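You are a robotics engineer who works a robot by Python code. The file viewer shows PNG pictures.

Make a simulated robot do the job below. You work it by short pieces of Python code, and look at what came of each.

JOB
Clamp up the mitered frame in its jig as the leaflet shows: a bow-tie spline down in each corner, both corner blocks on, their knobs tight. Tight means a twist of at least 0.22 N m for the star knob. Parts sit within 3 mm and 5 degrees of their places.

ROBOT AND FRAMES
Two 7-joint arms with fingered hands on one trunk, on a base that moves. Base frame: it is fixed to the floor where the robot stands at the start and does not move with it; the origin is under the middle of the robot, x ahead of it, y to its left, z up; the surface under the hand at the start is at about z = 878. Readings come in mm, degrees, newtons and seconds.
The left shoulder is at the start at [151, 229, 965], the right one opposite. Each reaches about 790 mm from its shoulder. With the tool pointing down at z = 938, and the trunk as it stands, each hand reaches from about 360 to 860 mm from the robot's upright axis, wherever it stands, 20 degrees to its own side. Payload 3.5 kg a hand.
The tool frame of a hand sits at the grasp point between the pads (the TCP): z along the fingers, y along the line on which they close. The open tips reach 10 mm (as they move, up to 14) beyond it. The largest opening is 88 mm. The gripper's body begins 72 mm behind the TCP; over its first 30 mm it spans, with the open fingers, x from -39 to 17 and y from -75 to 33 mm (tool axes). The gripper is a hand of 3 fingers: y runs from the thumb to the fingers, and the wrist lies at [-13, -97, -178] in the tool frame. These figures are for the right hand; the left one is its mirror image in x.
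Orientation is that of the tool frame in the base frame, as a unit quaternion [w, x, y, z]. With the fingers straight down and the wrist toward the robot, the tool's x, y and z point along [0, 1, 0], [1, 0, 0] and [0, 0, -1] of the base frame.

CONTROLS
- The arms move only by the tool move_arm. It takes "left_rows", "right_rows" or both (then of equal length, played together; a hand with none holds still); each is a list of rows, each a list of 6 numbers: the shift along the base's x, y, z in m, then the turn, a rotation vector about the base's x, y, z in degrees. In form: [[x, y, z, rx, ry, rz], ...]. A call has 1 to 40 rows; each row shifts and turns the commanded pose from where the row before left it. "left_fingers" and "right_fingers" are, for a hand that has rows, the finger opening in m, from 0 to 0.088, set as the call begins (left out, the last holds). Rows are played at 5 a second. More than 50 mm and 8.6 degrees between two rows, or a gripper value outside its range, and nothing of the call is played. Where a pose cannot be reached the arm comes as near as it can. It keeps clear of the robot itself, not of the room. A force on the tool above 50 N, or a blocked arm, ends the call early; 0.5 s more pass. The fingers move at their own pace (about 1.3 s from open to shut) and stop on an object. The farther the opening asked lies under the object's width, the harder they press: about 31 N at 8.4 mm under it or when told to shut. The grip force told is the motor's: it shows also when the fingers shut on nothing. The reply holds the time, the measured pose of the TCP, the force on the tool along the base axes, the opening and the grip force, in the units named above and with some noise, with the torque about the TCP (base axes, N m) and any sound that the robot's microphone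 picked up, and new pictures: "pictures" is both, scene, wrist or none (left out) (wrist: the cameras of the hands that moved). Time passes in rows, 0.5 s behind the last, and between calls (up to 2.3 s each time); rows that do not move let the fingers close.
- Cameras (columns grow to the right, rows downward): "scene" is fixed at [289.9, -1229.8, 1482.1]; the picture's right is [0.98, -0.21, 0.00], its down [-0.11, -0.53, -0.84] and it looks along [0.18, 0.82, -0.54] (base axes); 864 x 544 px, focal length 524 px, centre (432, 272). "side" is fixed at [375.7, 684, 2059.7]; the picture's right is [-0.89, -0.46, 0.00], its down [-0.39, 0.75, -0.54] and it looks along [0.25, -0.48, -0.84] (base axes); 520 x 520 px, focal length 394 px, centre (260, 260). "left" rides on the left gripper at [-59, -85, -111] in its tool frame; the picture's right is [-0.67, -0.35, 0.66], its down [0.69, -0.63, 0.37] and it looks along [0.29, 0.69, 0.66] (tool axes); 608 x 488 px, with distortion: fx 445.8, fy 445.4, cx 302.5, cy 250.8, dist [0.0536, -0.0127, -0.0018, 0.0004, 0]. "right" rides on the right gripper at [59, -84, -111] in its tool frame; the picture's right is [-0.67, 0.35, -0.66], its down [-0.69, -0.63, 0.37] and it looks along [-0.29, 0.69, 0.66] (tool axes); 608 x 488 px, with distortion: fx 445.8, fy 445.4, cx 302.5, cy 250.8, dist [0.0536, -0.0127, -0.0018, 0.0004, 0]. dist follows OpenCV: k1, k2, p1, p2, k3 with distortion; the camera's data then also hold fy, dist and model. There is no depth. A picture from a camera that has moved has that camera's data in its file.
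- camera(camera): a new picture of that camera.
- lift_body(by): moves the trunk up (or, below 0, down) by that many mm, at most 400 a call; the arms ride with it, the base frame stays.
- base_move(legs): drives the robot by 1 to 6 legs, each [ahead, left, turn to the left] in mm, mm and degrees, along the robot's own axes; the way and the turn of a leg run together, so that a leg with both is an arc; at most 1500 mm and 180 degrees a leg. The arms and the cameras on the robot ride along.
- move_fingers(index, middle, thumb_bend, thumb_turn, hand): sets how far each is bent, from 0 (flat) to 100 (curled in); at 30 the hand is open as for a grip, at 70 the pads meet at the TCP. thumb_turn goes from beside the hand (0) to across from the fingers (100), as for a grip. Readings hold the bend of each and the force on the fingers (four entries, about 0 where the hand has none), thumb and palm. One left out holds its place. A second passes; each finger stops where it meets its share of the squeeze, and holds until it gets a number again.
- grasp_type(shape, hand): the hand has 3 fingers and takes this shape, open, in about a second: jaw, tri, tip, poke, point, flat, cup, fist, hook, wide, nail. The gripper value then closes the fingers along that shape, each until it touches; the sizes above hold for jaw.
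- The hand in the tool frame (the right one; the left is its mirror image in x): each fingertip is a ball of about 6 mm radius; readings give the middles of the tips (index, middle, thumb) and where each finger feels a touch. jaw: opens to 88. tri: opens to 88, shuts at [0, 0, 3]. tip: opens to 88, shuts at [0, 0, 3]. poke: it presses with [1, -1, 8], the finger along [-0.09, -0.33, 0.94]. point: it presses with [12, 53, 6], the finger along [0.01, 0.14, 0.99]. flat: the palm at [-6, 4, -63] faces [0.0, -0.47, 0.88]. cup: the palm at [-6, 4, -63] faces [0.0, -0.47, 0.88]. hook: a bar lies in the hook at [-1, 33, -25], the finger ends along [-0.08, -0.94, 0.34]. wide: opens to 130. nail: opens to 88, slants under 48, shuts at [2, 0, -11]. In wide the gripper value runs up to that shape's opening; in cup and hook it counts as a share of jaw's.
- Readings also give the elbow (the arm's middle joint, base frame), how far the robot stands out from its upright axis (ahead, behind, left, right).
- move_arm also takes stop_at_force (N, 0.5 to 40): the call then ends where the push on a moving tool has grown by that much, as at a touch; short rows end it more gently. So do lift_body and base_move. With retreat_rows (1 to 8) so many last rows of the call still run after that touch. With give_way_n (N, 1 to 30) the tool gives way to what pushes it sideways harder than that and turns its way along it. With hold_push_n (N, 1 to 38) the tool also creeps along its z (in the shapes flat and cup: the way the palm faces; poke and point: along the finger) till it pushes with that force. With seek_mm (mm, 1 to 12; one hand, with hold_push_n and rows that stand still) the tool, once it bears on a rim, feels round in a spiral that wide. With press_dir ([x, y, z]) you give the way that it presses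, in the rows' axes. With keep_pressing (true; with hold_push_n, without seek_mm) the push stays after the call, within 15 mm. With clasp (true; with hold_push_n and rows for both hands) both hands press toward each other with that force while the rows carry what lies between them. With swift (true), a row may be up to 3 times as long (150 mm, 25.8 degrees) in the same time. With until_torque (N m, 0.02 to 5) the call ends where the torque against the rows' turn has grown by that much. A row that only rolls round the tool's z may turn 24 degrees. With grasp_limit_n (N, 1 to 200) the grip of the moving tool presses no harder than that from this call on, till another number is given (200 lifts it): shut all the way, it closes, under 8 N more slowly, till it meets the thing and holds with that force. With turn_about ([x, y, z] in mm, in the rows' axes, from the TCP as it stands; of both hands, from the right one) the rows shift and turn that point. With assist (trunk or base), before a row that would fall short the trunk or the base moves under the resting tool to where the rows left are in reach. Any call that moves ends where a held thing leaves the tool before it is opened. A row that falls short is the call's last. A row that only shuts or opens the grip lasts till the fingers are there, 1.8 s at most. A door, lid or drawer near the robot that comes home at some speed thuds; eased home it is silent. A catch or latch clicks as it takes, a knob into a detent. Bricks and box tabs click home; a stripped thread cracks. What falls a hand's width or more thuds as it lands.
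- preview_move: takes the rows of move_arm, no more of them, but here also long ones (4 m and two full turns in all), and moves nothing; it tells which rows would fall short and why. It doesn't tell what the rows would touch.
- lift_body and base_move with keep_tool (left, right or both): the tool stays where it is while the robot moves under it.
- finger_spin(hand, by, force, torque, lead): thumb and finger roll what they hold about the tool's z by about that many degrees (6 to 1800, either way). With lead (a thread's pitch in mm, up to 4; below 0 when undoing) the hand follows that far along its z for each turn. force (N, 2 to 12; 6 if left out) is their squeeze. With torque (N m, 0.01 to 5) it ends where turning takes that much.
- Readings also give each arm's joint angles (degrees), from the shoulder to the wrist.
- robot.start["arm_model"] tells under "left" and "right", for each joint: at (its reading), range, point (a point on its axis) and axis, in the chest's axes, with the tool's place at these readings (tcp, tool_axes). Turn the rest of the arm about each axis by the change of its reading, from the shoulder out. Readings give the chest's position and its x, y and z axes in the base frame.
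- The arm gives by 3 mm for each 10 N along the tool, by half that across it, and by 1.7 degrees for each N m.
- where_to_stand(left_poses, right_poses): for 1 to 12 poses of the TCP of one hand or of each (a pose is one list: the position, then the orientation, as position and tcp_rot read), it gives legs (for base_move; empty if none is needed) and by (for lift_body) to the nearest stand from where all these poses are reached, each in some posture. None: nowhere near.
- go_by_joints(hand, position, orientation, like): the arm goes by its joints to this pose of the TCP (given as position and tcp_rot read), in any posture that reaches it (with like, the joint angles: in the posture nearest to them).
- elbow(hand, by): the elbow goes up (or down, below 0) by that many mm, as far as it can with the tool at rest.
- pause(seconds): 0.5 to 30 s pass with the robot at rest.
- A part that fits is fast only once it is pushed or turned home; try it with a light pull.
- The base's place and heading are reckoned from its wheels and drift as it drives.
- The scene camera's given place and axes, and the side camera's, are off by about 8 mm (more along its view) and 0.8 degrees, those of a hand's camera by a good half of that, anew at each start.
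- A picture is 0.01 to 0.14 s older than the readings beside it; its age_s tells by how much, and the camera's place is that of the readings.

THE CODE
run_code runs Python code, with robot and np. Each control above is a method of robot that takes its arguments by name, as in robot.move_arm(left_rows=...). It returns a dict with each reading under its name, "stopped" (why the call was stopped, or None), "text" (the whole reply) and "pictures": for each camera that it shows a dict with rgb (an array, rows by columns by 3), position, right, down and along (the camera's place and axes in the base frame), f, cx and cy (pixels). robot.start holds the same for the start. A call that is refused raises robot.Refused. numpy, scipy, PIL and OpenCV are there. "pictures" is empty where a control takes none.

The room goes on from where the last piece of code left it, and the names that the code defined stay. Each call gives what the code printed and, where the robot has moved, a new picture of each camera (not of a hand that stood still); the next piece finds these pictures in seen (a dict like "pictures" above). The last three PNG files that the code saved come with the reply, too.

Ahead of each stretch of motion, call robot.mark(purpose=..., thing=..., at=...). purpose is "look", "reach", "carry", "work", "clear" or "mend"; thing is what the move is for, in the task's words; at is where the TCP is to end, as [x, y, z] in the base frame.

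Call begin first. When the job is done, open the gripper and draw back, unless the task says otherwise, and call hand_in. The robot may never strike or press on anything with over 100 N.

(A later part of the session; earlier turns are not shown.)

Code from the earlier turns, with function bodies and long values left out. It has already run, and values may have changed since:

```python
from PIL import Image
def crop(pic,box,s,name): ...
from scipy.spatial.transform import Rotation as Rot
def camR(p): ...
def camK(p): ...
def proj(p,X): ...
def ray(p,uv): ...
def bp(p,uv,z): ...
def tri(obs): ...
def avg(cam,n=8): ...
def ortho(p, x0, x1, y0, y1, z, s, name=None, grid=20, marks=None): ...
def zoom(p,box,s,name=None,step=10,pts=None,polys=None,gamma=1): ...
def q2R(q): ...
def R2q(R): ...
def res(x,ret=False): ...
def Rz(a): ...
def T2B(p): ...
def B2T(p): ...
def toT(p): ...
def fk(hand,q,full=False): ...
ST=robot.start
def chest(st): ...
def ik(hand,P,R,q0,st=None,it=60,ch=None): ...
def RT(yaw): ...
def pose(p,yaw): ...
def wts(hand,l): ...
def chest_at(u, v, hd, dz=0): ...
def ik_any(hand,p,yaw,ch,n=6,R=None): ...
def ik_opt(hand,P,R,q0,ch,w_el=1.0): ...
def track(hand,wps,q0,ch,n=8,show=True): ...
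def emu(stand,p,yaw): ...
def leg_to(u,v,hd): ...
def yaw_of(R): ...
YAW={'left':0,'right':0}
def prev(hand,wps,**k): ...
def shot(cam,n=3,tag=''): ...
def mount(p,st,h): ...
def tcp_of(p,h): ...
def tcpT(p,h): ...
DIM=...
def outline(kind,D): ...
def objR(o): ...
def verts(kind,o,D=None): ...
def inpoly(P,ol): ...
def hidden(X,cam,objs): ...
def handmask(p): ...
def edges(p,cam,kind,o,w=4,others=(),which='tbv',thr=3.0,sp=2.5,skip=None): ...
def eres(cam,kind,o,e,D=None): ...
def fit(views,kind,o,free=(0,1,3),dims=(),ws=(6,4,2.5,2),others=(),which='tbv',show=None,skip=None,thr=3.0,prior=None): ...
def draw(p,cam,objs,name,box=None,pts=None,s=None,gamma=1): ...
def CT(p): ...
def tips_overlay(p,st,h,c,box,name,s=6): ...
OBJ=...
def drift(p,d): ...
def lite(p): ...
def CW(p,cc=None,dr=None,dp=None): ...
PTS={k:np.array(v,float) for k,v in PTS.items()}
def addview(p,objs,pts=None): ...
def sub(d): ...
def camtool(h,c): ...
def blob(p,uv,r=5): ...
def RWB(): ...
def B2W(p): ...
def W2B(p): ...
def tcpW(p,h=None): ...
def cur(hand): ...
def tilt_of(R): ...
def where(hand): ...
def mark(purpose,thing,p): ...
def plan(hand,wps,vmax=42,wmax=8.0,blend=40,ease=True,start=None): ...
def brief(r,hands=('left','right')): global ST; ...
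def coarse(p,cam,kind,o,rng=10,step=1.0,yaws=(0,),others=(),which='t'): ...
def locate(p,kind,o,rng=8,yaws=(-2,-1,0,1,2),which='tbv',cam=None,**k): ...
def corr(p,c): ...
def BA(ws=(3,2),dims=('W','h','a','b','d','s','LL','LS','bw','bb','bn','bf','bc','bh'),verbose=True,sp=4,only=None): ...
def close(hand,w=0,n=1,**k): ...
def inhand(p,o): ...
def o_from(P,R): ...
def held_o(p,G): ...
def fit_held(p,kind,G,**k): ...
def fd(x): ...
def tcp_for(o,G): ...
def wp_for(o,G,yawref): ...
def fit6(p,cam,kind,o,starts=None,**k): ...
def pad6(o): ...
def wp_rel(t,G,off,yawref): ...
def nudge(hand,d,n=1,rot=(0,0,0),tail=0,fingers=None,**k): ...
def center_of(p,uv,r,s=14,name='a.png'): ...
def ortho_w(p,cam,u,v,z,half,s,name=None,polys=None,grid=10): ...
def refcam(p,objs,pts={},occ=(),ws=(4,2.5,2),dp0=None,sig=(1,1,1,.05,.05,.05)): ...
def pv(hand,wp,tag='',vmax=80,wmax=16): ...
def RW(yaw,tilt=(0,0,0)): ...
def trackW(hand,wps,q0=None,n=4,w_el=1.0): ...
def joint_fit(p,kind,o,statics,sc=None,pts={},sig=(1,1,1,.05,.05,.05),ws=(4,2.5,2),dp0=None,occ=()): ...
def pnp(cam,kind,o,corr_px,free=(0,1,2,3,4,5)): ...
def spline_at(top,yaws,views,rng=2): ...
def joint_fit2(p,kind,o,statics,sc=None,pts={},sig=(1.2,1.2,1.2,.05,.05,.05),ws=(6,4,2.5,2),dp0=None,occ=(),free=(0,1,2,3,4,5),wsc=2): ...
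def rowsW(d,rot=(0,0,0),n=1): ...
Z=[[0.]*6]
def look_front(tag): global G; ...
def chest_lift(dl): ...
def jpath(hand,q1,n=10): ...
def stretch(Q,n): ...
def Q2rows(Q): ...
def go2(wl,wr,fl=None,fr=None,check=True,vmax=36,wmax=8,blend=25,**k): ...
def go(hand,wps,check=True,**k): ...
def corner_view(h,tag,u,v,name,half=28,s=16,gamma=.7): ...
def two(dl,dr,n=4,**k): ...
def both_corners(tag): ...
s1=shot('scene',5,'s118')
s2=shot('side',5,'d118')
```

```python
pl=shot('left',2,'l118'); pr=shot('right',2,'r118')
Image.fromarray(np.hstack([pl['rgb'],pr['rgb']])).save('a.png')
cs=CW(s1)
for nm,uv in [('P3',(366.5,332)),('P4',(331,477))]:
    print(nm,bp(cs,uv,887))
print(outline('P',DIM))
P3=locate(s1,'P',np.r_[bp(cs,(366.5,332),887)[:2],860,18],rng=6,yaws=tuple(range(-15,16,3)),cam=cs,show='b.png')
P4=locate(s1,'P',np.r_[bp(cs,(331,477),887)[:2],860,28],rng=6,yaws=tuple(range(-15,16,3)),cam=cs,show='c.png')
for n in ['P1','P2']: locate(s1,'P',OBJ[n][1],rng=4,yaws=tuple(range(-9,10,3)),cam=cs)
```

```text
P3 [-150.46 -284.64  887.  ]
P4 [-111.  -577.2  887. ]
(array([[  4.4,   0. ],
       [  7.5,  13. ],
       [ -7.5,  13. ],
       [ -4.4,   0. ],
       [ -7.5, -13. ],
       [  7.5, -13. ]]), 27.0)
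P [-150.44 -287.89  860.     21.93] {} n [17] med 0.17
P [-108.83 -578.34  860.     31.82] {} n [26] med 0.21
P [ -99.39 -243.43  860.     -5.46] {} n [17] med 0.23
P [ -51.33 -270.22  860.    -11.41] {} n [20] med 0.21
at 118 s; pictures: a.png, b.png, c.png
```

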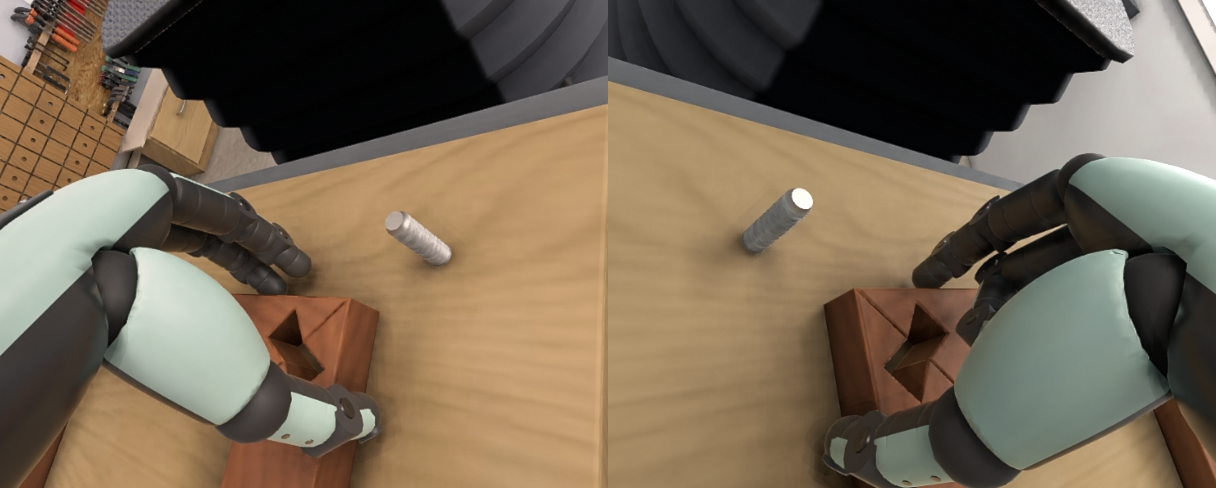

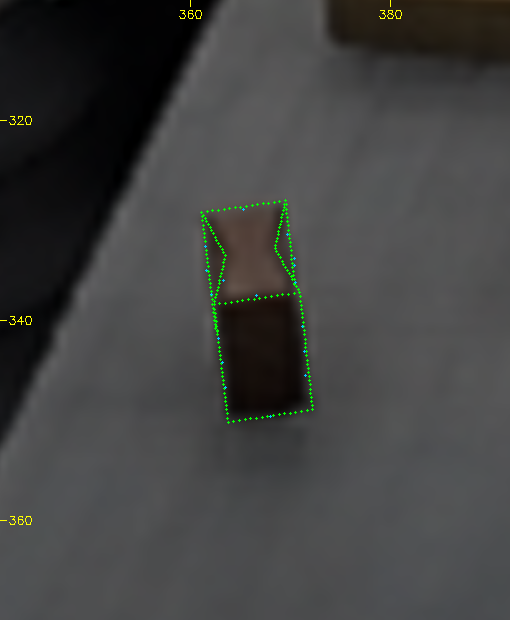

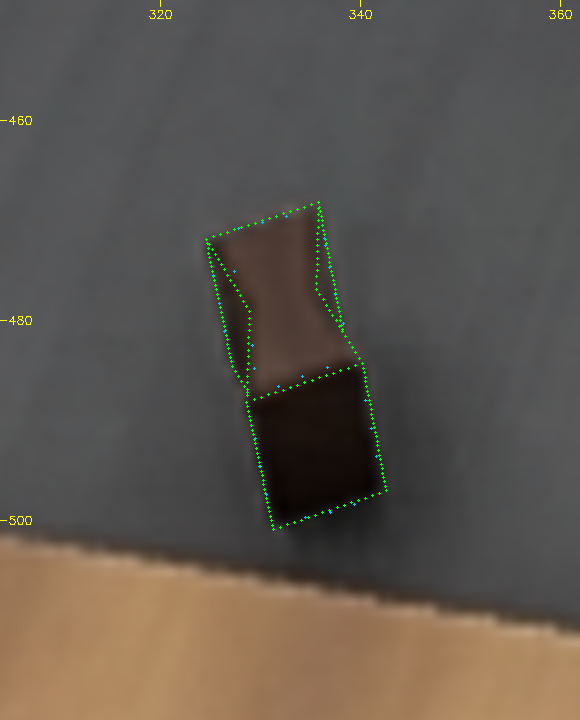

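```python
print(ST['right_fingertips'],ST['left_fingertips'],YAW)
OBJ['P3']=('P',np.array([-150,-291,860,21.]));OBJ['P4']=('P',np.array([-108.5,-581,860,31.]))
OBJ['RL']=('S',np.array([0.7,110.3,878,90.]));OBJ['RR']=('S',np.array([0.7,-109.7,878,-90.]));OBJ['RF']=('L',np.array([-79.2,0.3,878,180.]))
# left camera view from candidate rest poses
Pl,Rl=tcpW(pl); cl=CW(pl)
def cam_at(c,P0,R0,P,R):
    q=dict(c); M=R@R0.T
    q['position']=P+M@(c['position']-P0)
    for k in('right','down','along'): q[k]=M@c[k]
    return q
def RWW(yaw,tilt=(0,0,0)): return RWB().T@RW(yaw,tilt)
for P,y in [((0,290,990),-80),((0,290,990),-65),((-20,290,1000),-70),((-40,300,1000),-60)]:
    c=cam_at(cl,Pl,Rl,np.array(P,float),RWW(y))
    print(P,y,[np.round(proj(c,np.array(X,float))).tolist() for X in [(-79,110,896),(80,110,896),(-120,150,908),(-79,-110,896),(80,-110,896)]])
print('left'); trackW('left',[((-88,112,892),-135),((-88,115,940),-135),((-20,290,1000),-70)])
print('right'); 
q=trackW('right',[((-82,-113,893),136),((-84,-116,940),136),((-99,-247,925),83),((-99,-247,886),83),((-99,-247,930),83),((80,-110,940),45),((80,-110,905),45),((80,-110,940),45),((-51,-273,930),-13),((-51,-273,886),-13),((-51,-273,930),-13),((80,110,940),45),((80,110,905),45),((80,110,940),45),((-150,-291,930),111),((-150,-291,886),111),((-150,-291,930),111),((-79,110,940),45),((-79,110,905),45),((-79,110,940),45),((-108,-581,940),31),((-108,-581,886),31),((-108,-581,940),31),((-79,-110,940),45),((-79,-110,905),45)])
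```

```text
[[0.1, 31.3, 3.4], [-6.8, -2.9, -39.2], [0.3, -32.4, 3.4]] [[-4.6, 32.1, 3.5], [10.5, 32.3, 3.2], [0.2, -33.6, 3.5]] {'left': -135, 'right': 135}
(0, 290, 990) -80 [[422.0, 75.0], [261.0, 218.0], [503.0, 42.0], [332.0, -39.0], [227.0, 82.0]]
(0, 290, 990) -65 [[503.0, 41.0], [300.0, 168.0], [606.0, 22.0], [436.0, -132.0], [292.0, 3.0]]
(-20, 290, 1000) -70 [[451.0, 82.0], [277.0, 202.0], [533.0, 66.0], [384.0, -70.0], [262.0, 48.0]]
(-40, 300, 1000) -60 [[469.0, 70.0], [287.0, 169.0], [547.0, 67.0], [435.0, -119.0], [295.0, 1.0]]
left
    [ -88.  115.  940. -135.    0.    0.    0.] [ 58.  49. -55. 110. 136. -99. -40.] worst 0.0 j5max 136 el [-148.  422. 1100.]
    [ -20.  290. 1000.  -70.    0.    0.    0.] [ 29.  72. -16. 113. 124. -85. -10.] worst 0.0 j5max 134 el [-278.  527. 1120.]
right
    [ -84. -116.  940.  136.    0.    0.    0.] [  55.   54.  -53.  110.  138. -100.  -43.] worst 0.0 j5max 138 el [-169. -417. 1107.]
    [ -99. -247.  925.   83.    0.    0.    0.] [ 12.  75. -18. 124. 119. -74. -28.] worst 0.0 j5max 133 el [-340. -512. 1114.]
    [ -99. -247.  886.   83.    0.    0.    0.] [  8.  66. -16. 121. 113. -80. -29.] worst 0.0 j5max 117 el [-351. -495. 1066.]
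    [ -99. -247.  930.   83.    0.    0.    0.] [ 10.  69. -11. 124. 119. -83. -23.] worst 0.0 j5max 119 el [-345. -502. 1084.]
    [  80. -110.  940.   45.    0.    0.    0.] [ 46.  44. -36. 104.  81. -83.  30.] worst 0.0 j5max 109 el [-180. -390. 1050.]
    [  80. -110.  905.   45.    0.    0.    0.] [ 46.  45. -42. 101.  77. -74.  28.] worst 0.0 j5max 80 el [-184. -395. 1050.]
    [  80. -110.  940.   45.    0.    0.    0.] [ 50.  48. -42. 104.  81. -76.  31.] worst 0.0 j5max 81 el [-174. -402. 1073.]
    [ -51. -273.  930.  -13.    0.    0.    0.] [  13.   62.  -19.  139.   64. -109.  101.] worst 0.0 j5max 73 el [-331. -484. 1051.]
    [ -51. -273.  886.  -13.    0.    0.    0.] [ 11.  62. -27. 135.  53. -99.  99.] worst 0.0 j5max 61 el [-339. -484. 1048.]
    [ -51. -273.  930.  -13.    0.    0.    0.] [  13.   61.  -19.  139.   64. -109.  100.] worst 0.0 j5max 64 el [-332. -482. 1049.]
    [ 80. 110. 940.  45.   0.   0.   0.] [ 76.  21. -67.  83.  72. -70.  54.] worst 0.0 j5max 72 el [ -88. -238. 1121.]
    [ 80. 110. 905.  45.   0.   0.   0.] [ 72.  20. -69.  81.  67. -66.  52.] worst 0.0 j5max 71 el [ -94. -235. 1101.]
    [ 80. 110. 940.  45.   0.   0.   0.] [ 76.  21. -67.  83.  72. -70.  54.] worst 0.0 j5max 72 el [ -88. -238. 1120.]
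    [-150. -291.  930.  111.    0.    0.    0.] [ 15.  91. -29. 123. 141. -78. -64.] worst 0.0 j5max 141 el [-343. -524. 1193.]
    [-150. -291.  886.  111.    0.    0.    0.] [  5.  73. -16. 118. 132. -93. -55.] worst 0.0 j5max 138 el [-362. -511. 1103.]
    [-150. -291.  930.  111.    0.    0.    0.] [  5.  78. -10. 122. 139. -95. -51.] worst 0.0 j5max 139 el [-361. -518. 1126.]
    [-79. 110. 940.  45.   0.   0.   0.] [ 66.  21. -69. 116.  65. -97.  86.] worst 0.0 j5max 117 el [-108. -252. 1073.]
    [-79. 110. 905.  45.   0.   0.   0.] [ 66.  22. -74. 114.  58. -90.  86.] worst 0.0 j5max 63 el [-110. -255. 1068.]
    [-79. 110. 940.  45.   0.   0.   0.] [ 72.  23. -73. 116.  65. -92.  89.] worst 0.0 j5max 65 el [ -96. -253. 1100.]
    [-108. -581.  940.   31.    0.    0.    0.] [ -11.   59.   38.   85.  120. -101.  -24.] worst 0.0 j5max 120 el [-432. -492. 1058.]
    [-108. -581.  886.   31.    0.    0.    0.] [-11.  57.  32.  81. 116. -92. -33.] worst 0.0 j5max 118 el [-435. -486. 1048.]
    [-108. -581.  940.   31.    0.    0.    0.] [ -10.   58.   39.   85.  119. -103.  -23.] worst 0.0 j5max 119 el [-430. -490. 1053.]
    [ -79. -110.  940.   45.    0.    0.    0.] [ 32.  55. -38. 139.  73. -89.  54.] worst 0.0 j5max 113 el [-249. -446. 1044.]
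    [ -79. -110.  905.   45.    0.    0.    0.] [ 31.  56. -45. 136.  64. -80.  52.] worst 0.0 j5max 70 el [-255. -452. 1047.]
at 118 s; pictures: none, as the robot has not moved
```

```python
Pl,_=cur('left'); Pr,_=cur('right'); print(Pl,Pr)
YAW['right']=136
wl=[(Pl+[-1,1,3],-135),(Pl+[-2,2,48],-135),((-20,290,1000),-72)]
wr=[(Pr+[-1,-1,3],136),(Pr+[-2,-2,48],136),((-98.9,-247,925),83.4)]
mark('clear','mitered frame',Pr+[-2,-2,48])
r=robot.move_arm(left_rows=rowsW((-1.5,1.5,2),n=2),right_rows=rowsW((-1.5,-1.5,2),n=2),left_fingers=.066,right_fingers=.066); brief(r)
Pl,_=cur('left'); Pr,_=cur('right')
wl=[(Pl+[0,0,50],-135),((-20,290,1000),-72)]
wr=[(Pr+[0,0,50],136),((-98.9,-247,925),83.4)]
mark('reach','bow-tie spline',(-98.9,-247,925))
go2(wl,wr,vmax=30,wmax=7,blend=20)
pr=shot('right',3,'P1hover'); pl=shot('left',3,'Lrest')
o=locate(pr,'P',OBJ['P1'][1],rng=5,yaws=(-4,-2,0,2,4),show='a.png')
```

```text
[-87.86 111.71 892.63] [ -81.79 -112.9   892.73]
t 118.4 stopped: None
  left W [-88.7  112.24 893.87] yaw -135.02 tilt [-0.18  0.04] (read [-88.5 113.2 894.9] ) F [-0.7  0.   0.2] M [ 0.   -0.01 -0.02] w 69.2 g 0.1 
     q [60.1, 50.6, -66.5, 107.9, 130.5, -85.7, -50.2] el [-151.  425. 1108.] ff [0.0, 0.0, 0.0, 0.0, 0.1, 0.1] tips [[-4.4, 38.4, 4.0], [9.5, 40.0, 2.6], [0.6, -39.1, 2.6]]
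  right W [ -85.31 -113.48  895.2 ] yaw 136.26 tilt [0.29 0.25] (read [ -83.5 -113.9  894.3] ) F [-0.6 -0.5  1.1] M [-0.01 -0.01  0.03] w 65.6 g 0.1 
     q [47.5, 48.6, -49.7, 107.6, 132.0, -103.6, -44.3] el [-174. -405. 1066.] ff [0.1, 0.0, 0.1, 0.1, 0.0, 0.0] tips [[0.6, 39.1, 2.9], [-6.8, -2.9, -39.2], [-0.3, -41.0, 2.0]]
  >> ["left joints allow a turn about the tool's z of: [200.0, -150.0]", "right joints allow a turn about the tool's z of: [180.0, -190.0]"]
t 121.3 stopped: None
  left W [-20.61 292.68 999.97] yaw -72.16 tilt [0.08 0.25] (read [ -21.3  291.8 1001. ] ) F [ 0.1  0.4 -0.2] M [-0.03  0.01  0.02] w 69.2 g 0.0 
     q [52.3, 90.6, -52.5, 114.7, 133.9, -60.6, -29.5] el [-283.  537. 1227.] ff [0.0, 0.1, 0.0, 0.1, 0.1, 0.1] tips [[-4.4, 38.4, 4.0], [10.2, 40.1, 3.3], [0.6, -39.1, 2.6]]
  right W [ -95.86 -247.22  924.54] yaw 83.40 tilt [0.13 0.08] (read [ -96.2 -248.5  925.7] ) F [-0.6  0.3 -0.7] M [-0.01 -0.04 -0.02] w 64.2 g 0.0 
     q [15.5, 80.7, -23.2, 124.6, 120.8, -67.5, -31.3] el [-324. -519. 1141.] ff [0.0, 0.1, 0.0, 0.0, 0.1, 0.1] tips [[0.6, 39.1, 2.9], [-6.8, -2.9, -39.2], [0.1, -39.9, 2.1]]
  >> ["left joints allow a turn about the tool's z of: [60.0, -120.0]", "right joints allow a turn about the tool's z of: [60.0, -220.0]"]
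P [ -97.07 -244.5   860.     -7.11] {} n [151] med 0.2
at 121 s; pictures: scene, right, left, side, a.png
```

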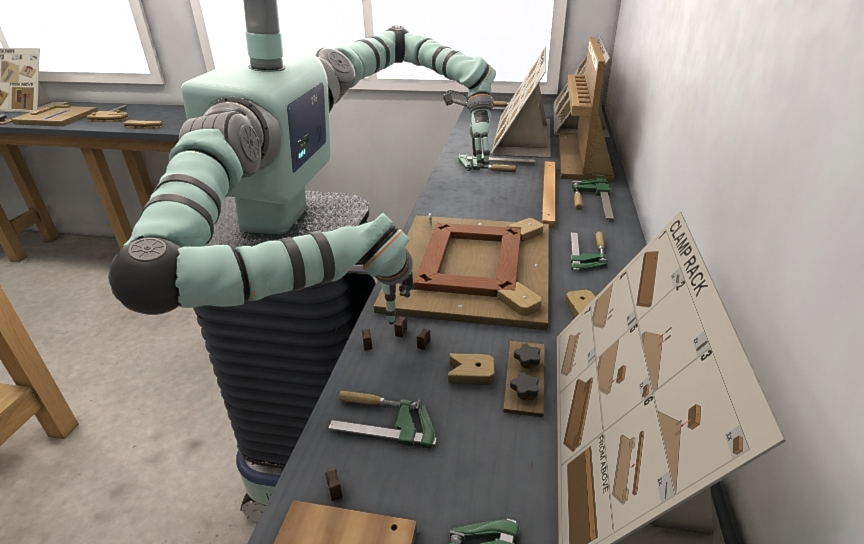

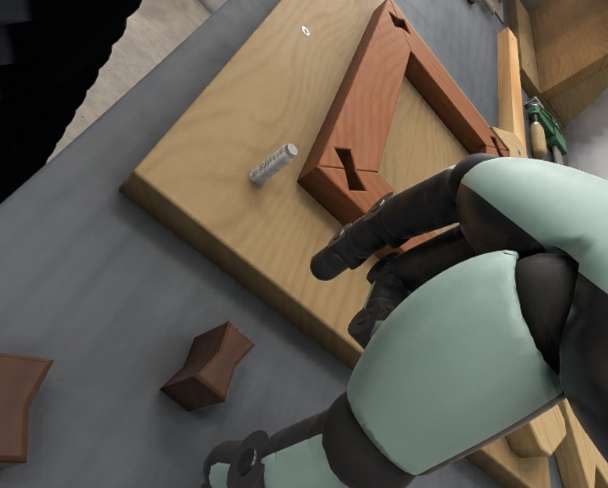

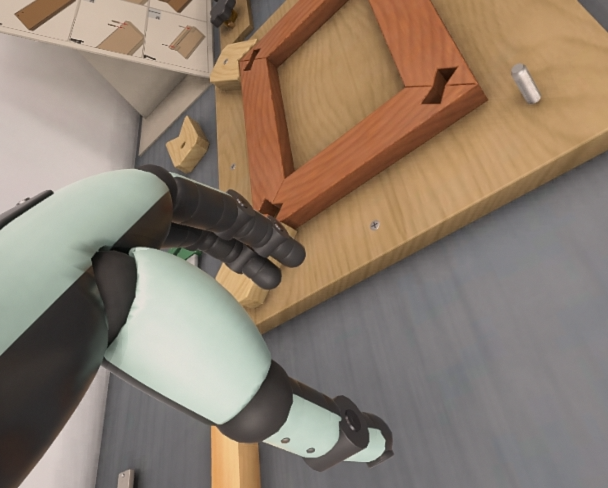

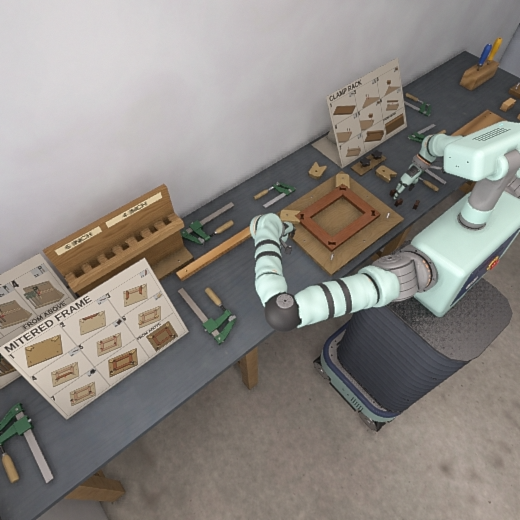

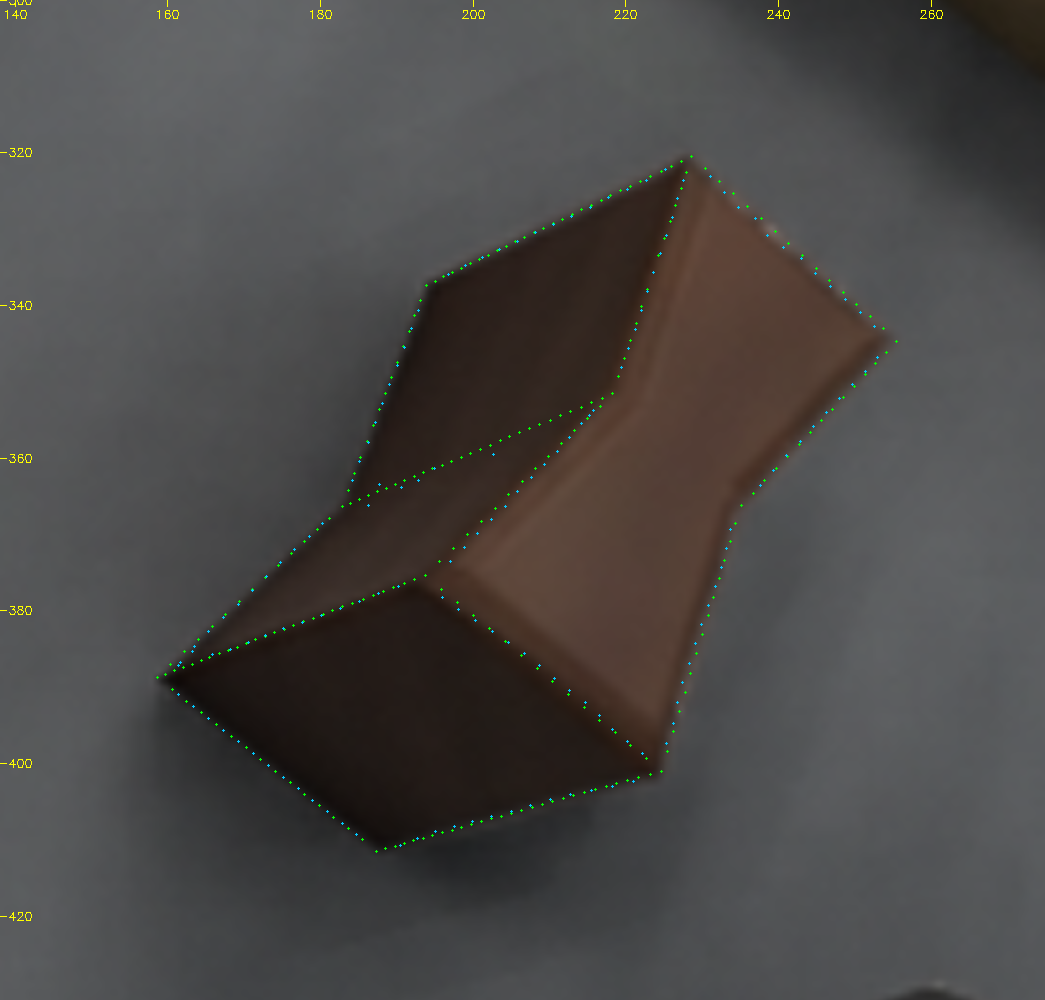

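```python
c=CW(pr)
print(proj(c,PTS['stR']),proj(c,PTS['SF']))
a=center_of(pr,proj(c,PTS['stR']),16,name=None); b=center_of(pr,proj(c,PTS['SF']),16,name=None)
Image.fromarray(np.hstack([a[:440,:440],b[:440,:440]])).save('a.png')
draw(pr,c,[OBJ[k] for k in('J','RF','RR','RL')],'b.png',box=(100,0,520,400))
o2=fit([(pr,c)],'P',o,dims=('sl','sb','sa','sh'),ws=(2.5,2,1.5))
```

```text
[289.48 147.57] [302.79  29.95]
P [ -97.13 -244.59  860.     -7.  ] {'sl': 12.88, 'sb': 7.44, 'sa': 4.27, 'sh': 27.02} n [148] med 0.12
at 121 s; pictures: a.png, b.png
```

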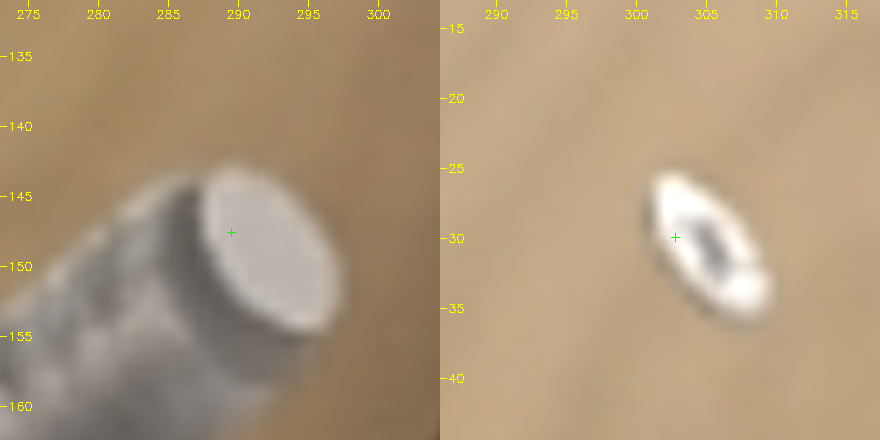

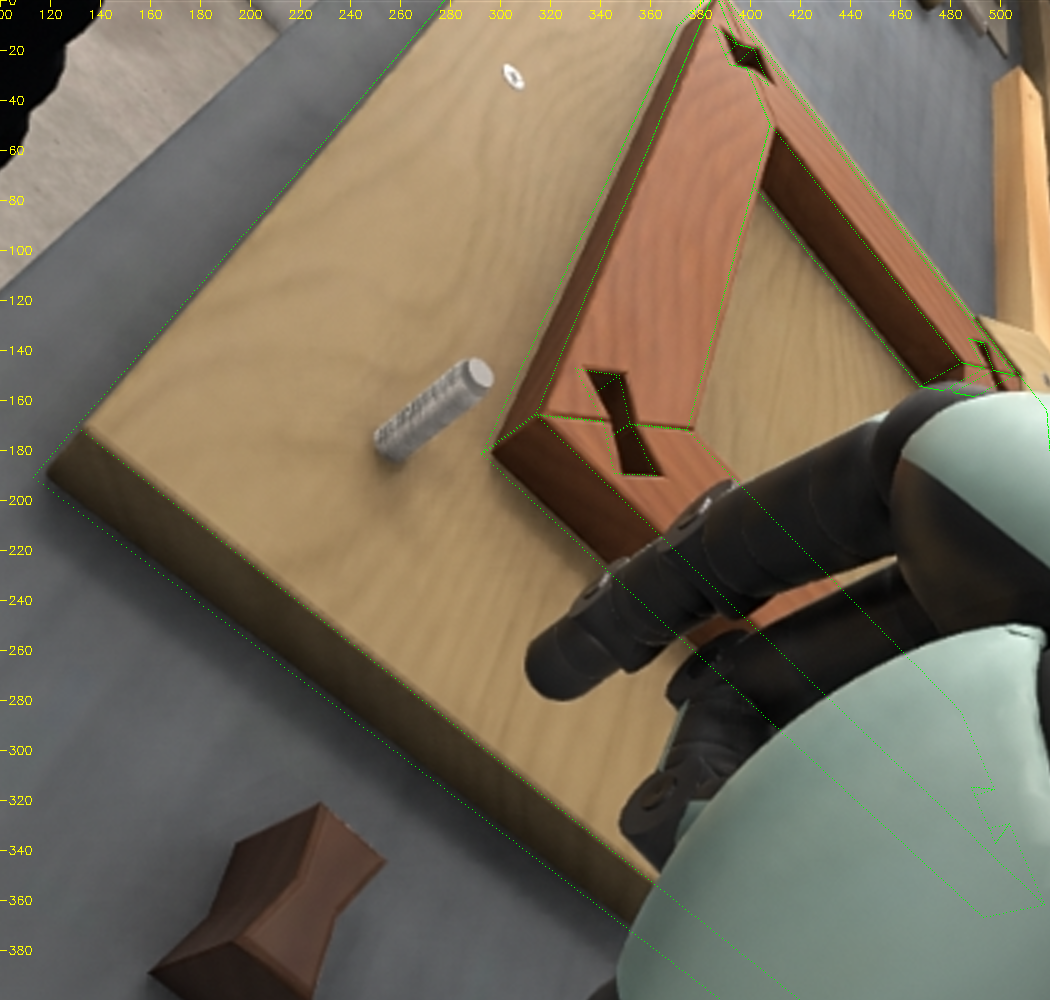

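```python
c2=refcam(pr,['J','RF','RR'],{'stR':(292.3,148.8),'SF':(305.3,30.7)},ws=(5,3,2))
o=fit([(pr,c2)],'P',o,dims=('sl','sb','sa','sh'),ws=(6,4,2.5,2,1.5))
def trueT(p,c):
    P,R=tcpW(p); c0=CW(p); M=camR(c)@camR(c0).T
    return c['position']+M@(P-c0['position']), M@R
print(np.round(camR(c2).T@np.array(c2['along']),3))
Pt,Rt=trueT(pr,c2); print(Pt,tcpW(pr)[0],yaw_of(Rt))
draw(pr,c2,[OBJ[k] for k in('J','RF','RR','RL')]+[('P',o)],'b.png',box=(100,0,520,430))
print(ST['right_fingertips'])
for t in ST['right_fingertips']: print(proj(c2,Pt+Rt@np.array(t)))
```

```text
refcam shift [-0.69  0.37 -1.3 ] rot [ 0.06 -0.05 -0.09] n [75, 151, 59] {'stR': [0.3, -0.7], 'SF': [-0.0, -0.4]}
P [ -98.46 -244.69  860.     -6.88] {'sl': 12.78, 'sb': 7.38, 'sa': 4.23, 'sh': 26.82} n [148] med 0.12
[ 0.42 -0.8   0.43]
[ -96.74 -246.87  923.11] [ -95.86 -247.22  924.54] 83.48293107639037
[[0.6, 39.1, 2.9], [-6.8, -2.9, -39.2], [0.1, -39.9, 2.1]]
[322.06 264.83]
[402.26 333.87]
[228.77 467.06]
at 121 s; pictures: b.png
```

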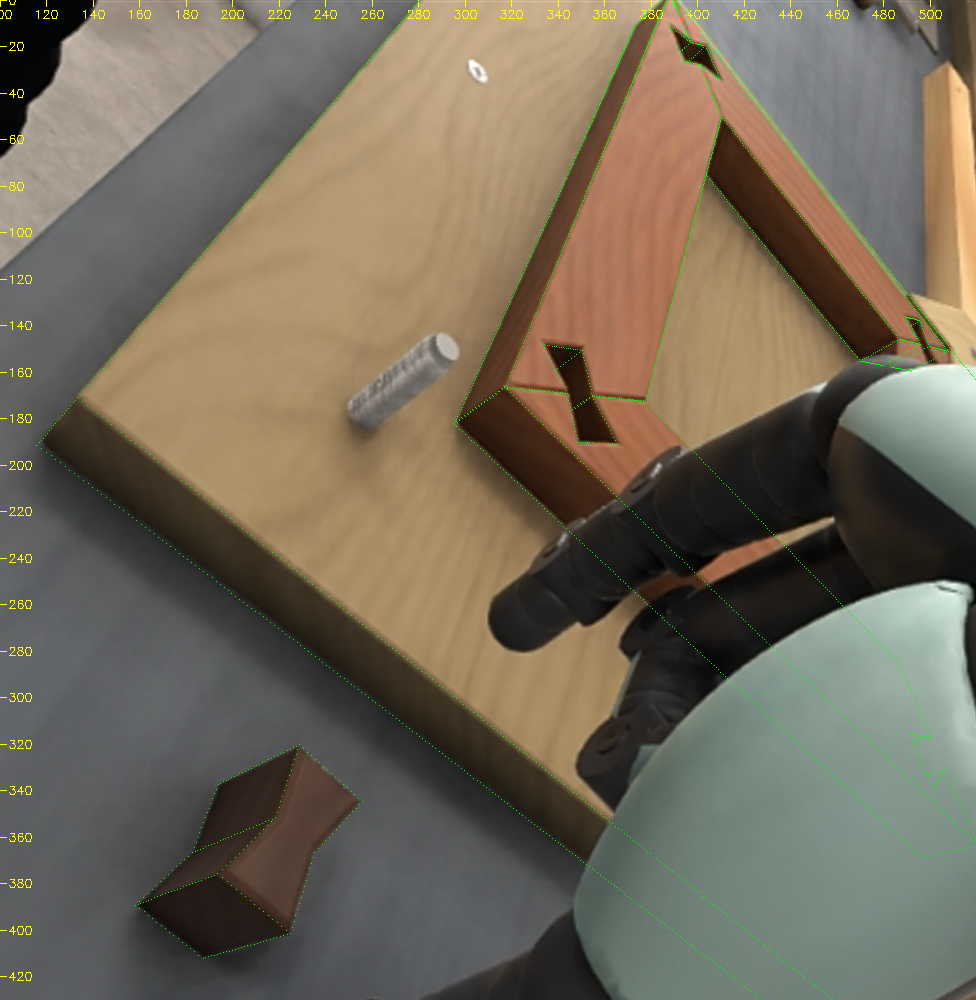

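```python
DIM.update(sl=12.9,sb=7.45,sa=4.27,sh=27.0)
OBJ['P1']=('P',np.array([-98.4,-245.2,860,-6.9]))
Pt=np.array([-96.5,-247,923.7]); tgt=np.array([-98.4,-245.2,885.8])
Pm,_=cur('right')
mark('reach','bow-tie spline',tgt)
d=tgt-Pt
go('right',[(Pm+[d[0],d[1],-18],83.1),(Pm+d,83.1)],fingers=42,vmax=14,blend=8)
pr=shot('right',3,'P1pre')
o=locate(pr,'P',OBJ['P1'][1],rng=4,yaws=(-2,0,2))
print(inhand(pr,pad6(o))[0])
draw(pr,CW(pr),[('P',o)],'a.png',box=(180,250,400,460),gamma=.7)
```

```text
t 122.8 stopped: None
  right W [ -98.49 -245.29  886.65] yaw 83.14 tilt [-0.47  0.07] (read [ -98.5 -244.2  887.7] ) F [ 0.5 -0.3  0.1] M [0.01 0.01 0.02] w 42.0 g 0.0 
     q [14.0, 76.2, -26.7, 122.6, 113.9, -65.9, -32.4] el [-327. -515. 1114.] ff [0.1, 0.0, 0.2, 0.1, 0.0, 0.0] tips [[0.1, 27.4, 3.3], [-7.0, -2.7, -39.1], [0.5, -28.2, 1.4]]
  >> ["right joints allow a turn about the tool's z of: [80.0, -220.0]"]
P [ -96.57 -245.49  860.     -6.64] {} n [107] med 0.19
[-1.94  0.26 26.65]
at 123 s; pictures: scene, right, side, a.png
```

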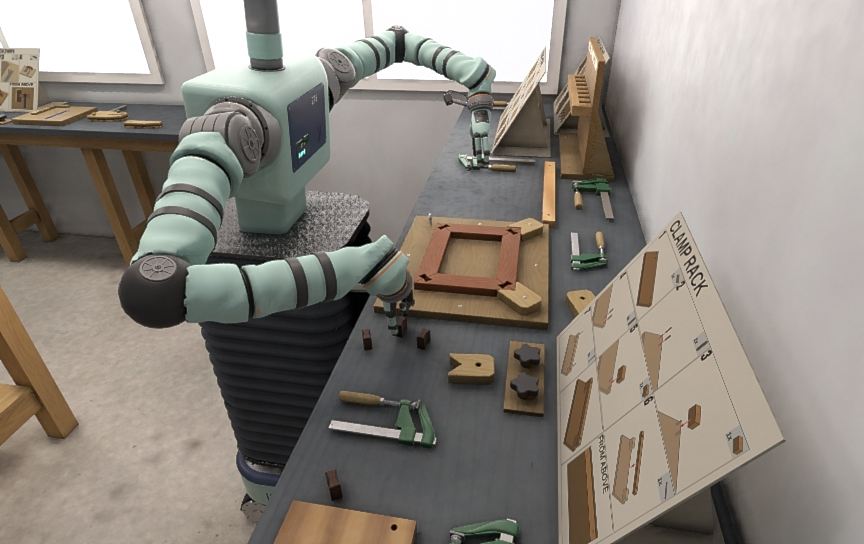

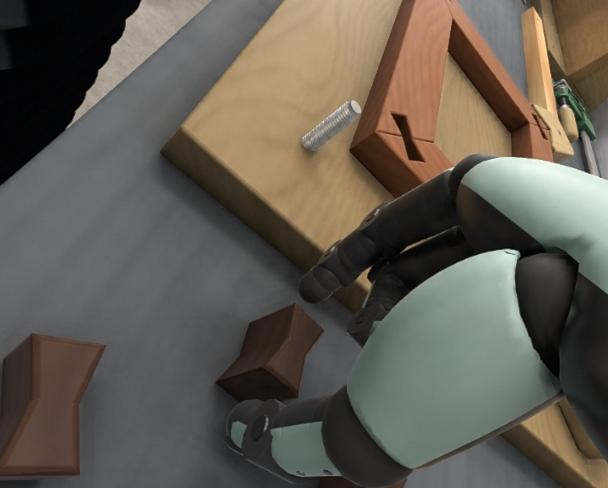

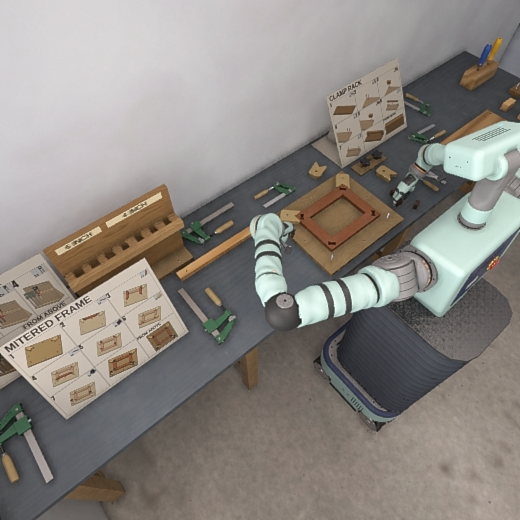

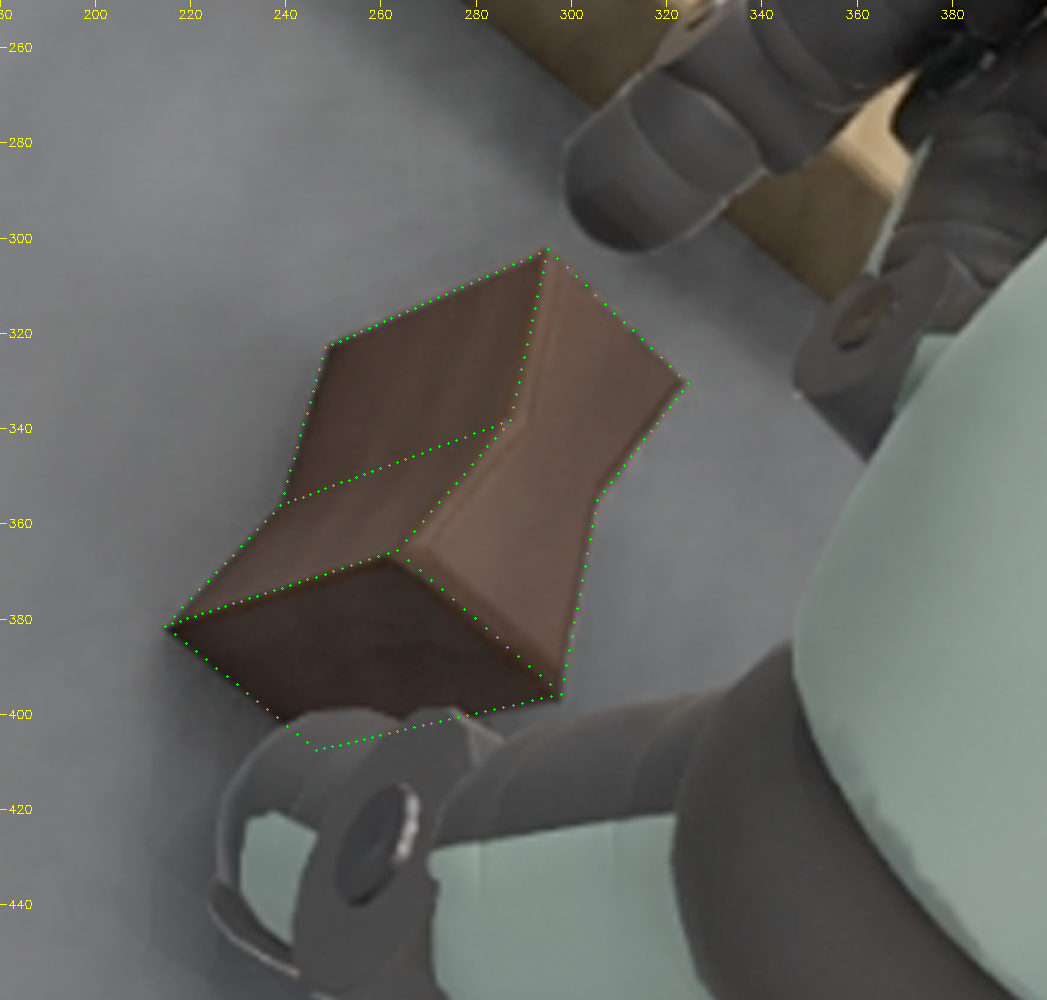

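```python
r=robot.move_arm(right_rows=rowsW((1.5,-.2,-.3),n=1)+Z,right_fingers=0,grasp_limit_n=7); brief(r,('right',))
pr=shot('right',3,'P1held')
o=fit6(pr,CW(pr),'P',pad6(o))
G=inhand(pr,o); print(G[0],Rot.from_matrix(G[1]).as_euler('zyx',degrees=True))
draw(pr,CW(pr),[('P',o)],'a.png',box=(180,250,400,460),gamma=.7)
```

```text
t 124.3 stopped: None
  right W [ -97.32 -245.03  885.87] yaw 83.21 tilt [-0.49  0.05] (read [ -97.4 -246.8  886.6] ) F [-0.9 -0.3  0.5] M [-0.05  0.01  0.02] w 22.0 g 6.6 
     q [14.3, 76.0, -26.9, 122.1, 114.2, -66.1, -32.6] el [-326. -513. 1115.] ff [5.8, 0.1, 0.0, 0.0, 5.8, 0.0] tips [[0.8, 15.1, 3.0], [-6.7, -3.3, -43.2], [0.2, -18.8, 1.9]]
  >> ["right joints allow a turn about the tool's z of: [80.0, -220.0]"]
fit6 [ -96.83 -244.67  859.24   -6.09    0.69    0.1 ] score 82 of 89
[-0.44  0.64 26.62] [-179.31   -0.19  178.84]
at 124 s; pictures: scene, right, side, a.png
```

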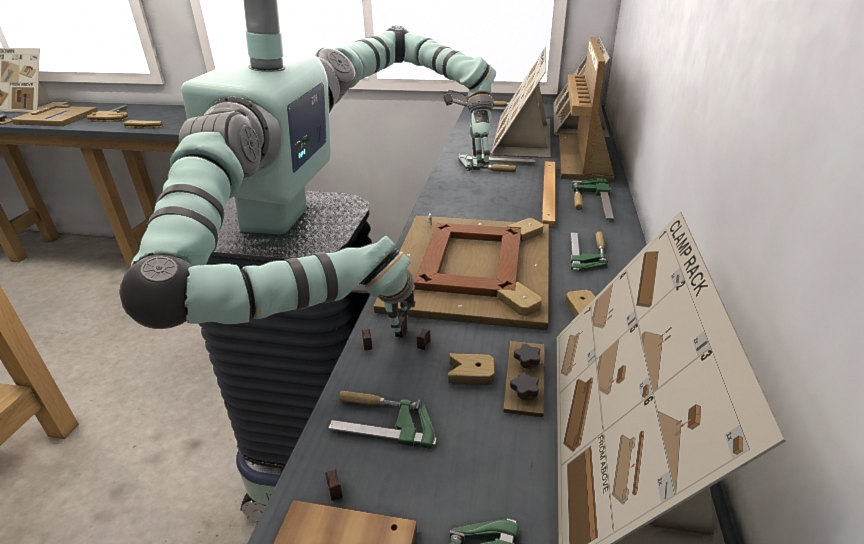

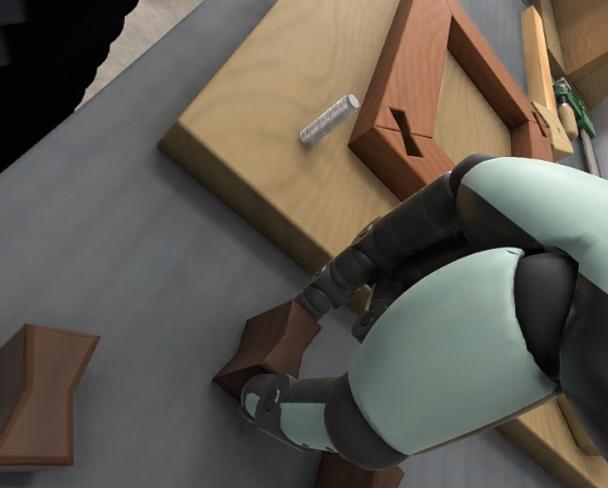

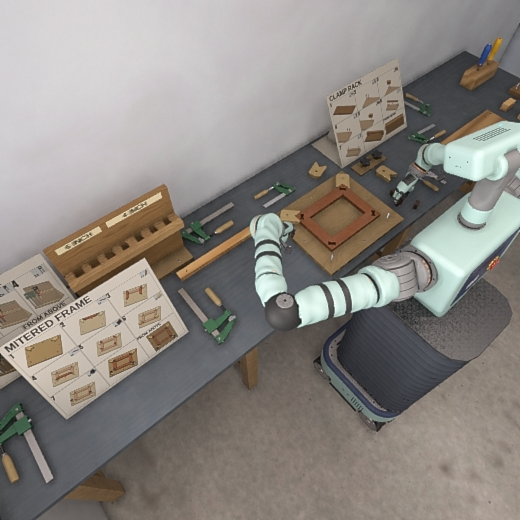

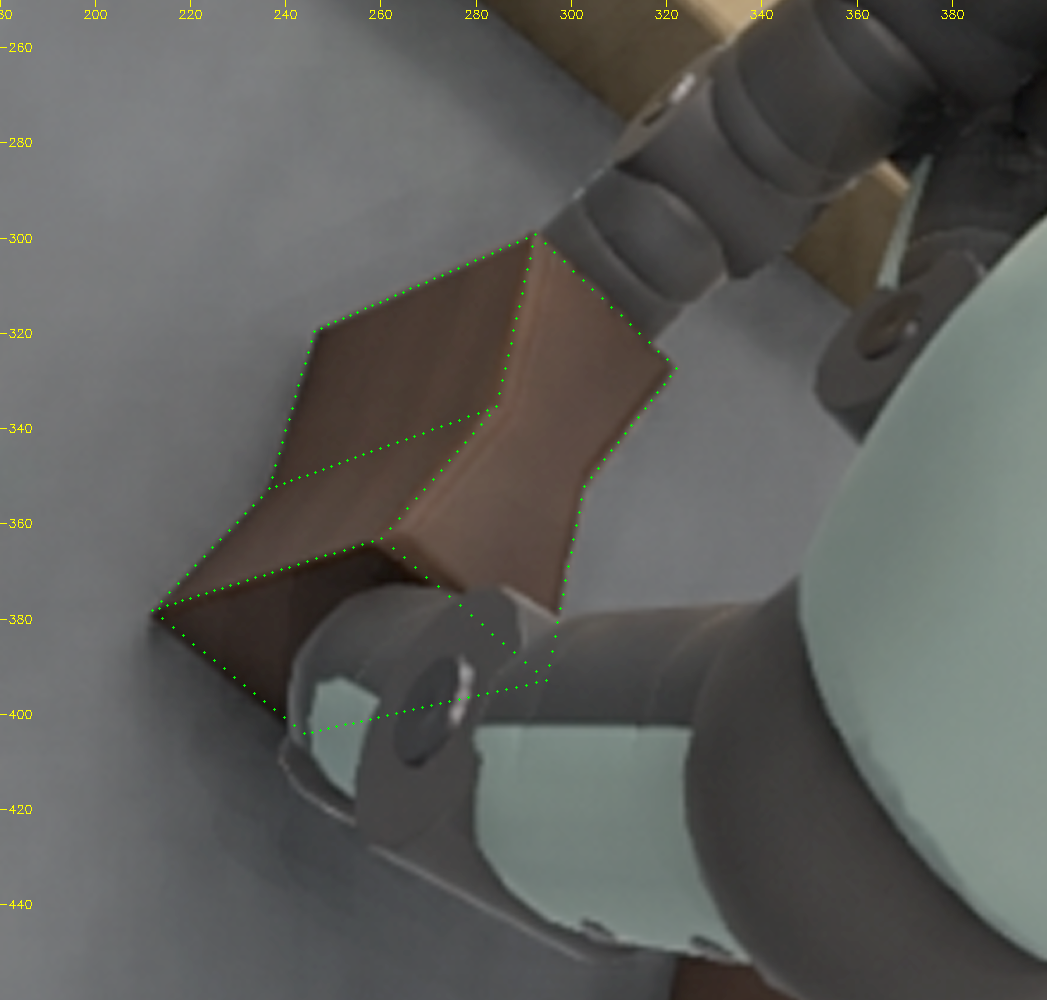

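```python
c=CW(pr); uv=proj(c,PTS['stR']); print(uv)
center_of(pr,uv,16,name='b.png')
c2=refcam(pr,['J','RF','RR'],{},ws=(5,3,2))
print(proj(c2,PTS['stR']))
o2=fit([(pr,c2)],'P',o[:4]*[1,1,0,1]+[0,0,860,0],dims=('sl','sb','sa','sh'),ws=(6,4,2.5,2,1.5))
Pt,Rt=trueT(pr,c2); print(Pt,Rt.T@(o2[:3]-Pt))
```

```text
[353.07 101.09]
refcam shift [ 0.3   0.48 -1.13] rot [-0.02  0.02  0.05] n [41, 118, 63] {}
[354.17  99.25]
P [ -97.52 -245.6   860.     -6.8 ] {'sl': 13.15, 'sb': 7.28, 'sa': 4.27, 'sh': 26.78} n [88] med 0.15
[ -96.93 -244.56  884.78] [ 0.47 -0.91 24.79]
at 124 s; pictures: b.png
```

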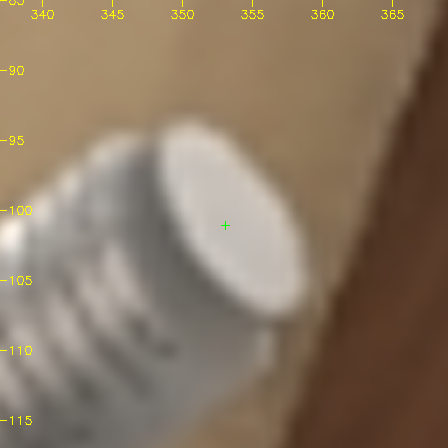

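```python
DIM.update(sl=12.8,sb=7.38,sa=4.23,sh=26.8)
o=fit6(pr,CW(pr),'P',o); G=inhand(pr,o); print(G[0])
SLOT={'BR':np.array([80.5,-109.5,896,-45.]),'BL':np.array([80.5,110.5,896,45.]),'FL':np.array([-79,110,896,-45.]),'FR':np.array([-79,-110,896,45.])}
Pm,_=cur('right')
w=wp_for(np.array([80.5,-109.5,900,-45,0,0.]),G,45); print(w)
mark('carry','bow-tie spline',w[0])
go('right',[(Pm+[0,0,50],83),(w[0]+[0,0,18],w[1],w[2]),w],vmax=34,blend=20)
pr=shot('right',3,'P1hov'); pl=shot('left',3,'P1hovL'); ps=shot('scene',4,'P1hovS')
oh=fit6(pr,CW(pr),'P',held_o(pr,G)); G1=inhand(pr,oh); print(G1[0],G[0])
draw(pr,CW(pr),[('P',oh),OBJ['RB'],OBJ['RR'],OBJ['FR']],'a.png',box=(130,260,360,470),gamma=.7)
```

```text
fit6 [ -97.43 -245.3   860.41   -6.1     0.72    0.06] score 82 of 89
[ 0.08 -0.06 25.46]
(array([  80.93, -109.09,  925.46]), np.float64(44.312485713588856), array([-0.95,  0.74,  0.  ]))
t 127.0 stopped: None
  right W [  79.51 -110.56  926.43] yaw 44.68 tilt [-1.01  0.52] (read [  81.1 -111.7  926.7] ) F [0.2 0.3 0.2] M [ 0.02 -0.02  0.03] w 21.7 g 6.8 
     q [50.7, 48.9, -45.4, 103.8, 80.0, -74.5, 32.8] el [-165. -405. 1077.] ff [6.0, 0.1, 0.0, 0.0, 6.0, 0.0] tips [[0.8, 15.1, 3.0], [-6.8, -2.7, -49.0], [0.2, -18.8, 1.9]]
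  >> ["right joints allow a turn about the tool's z of: [90.0, -130.0]"]
fit6 [  75.59 -112.07  904.37  -46.24   -1.36    0.54] score 119 of 152
[ 1.82 -3.43 22.12] [ 0.08 -0.06 25.46]
at 127 s; pictures: scene, right, side, a.png
```

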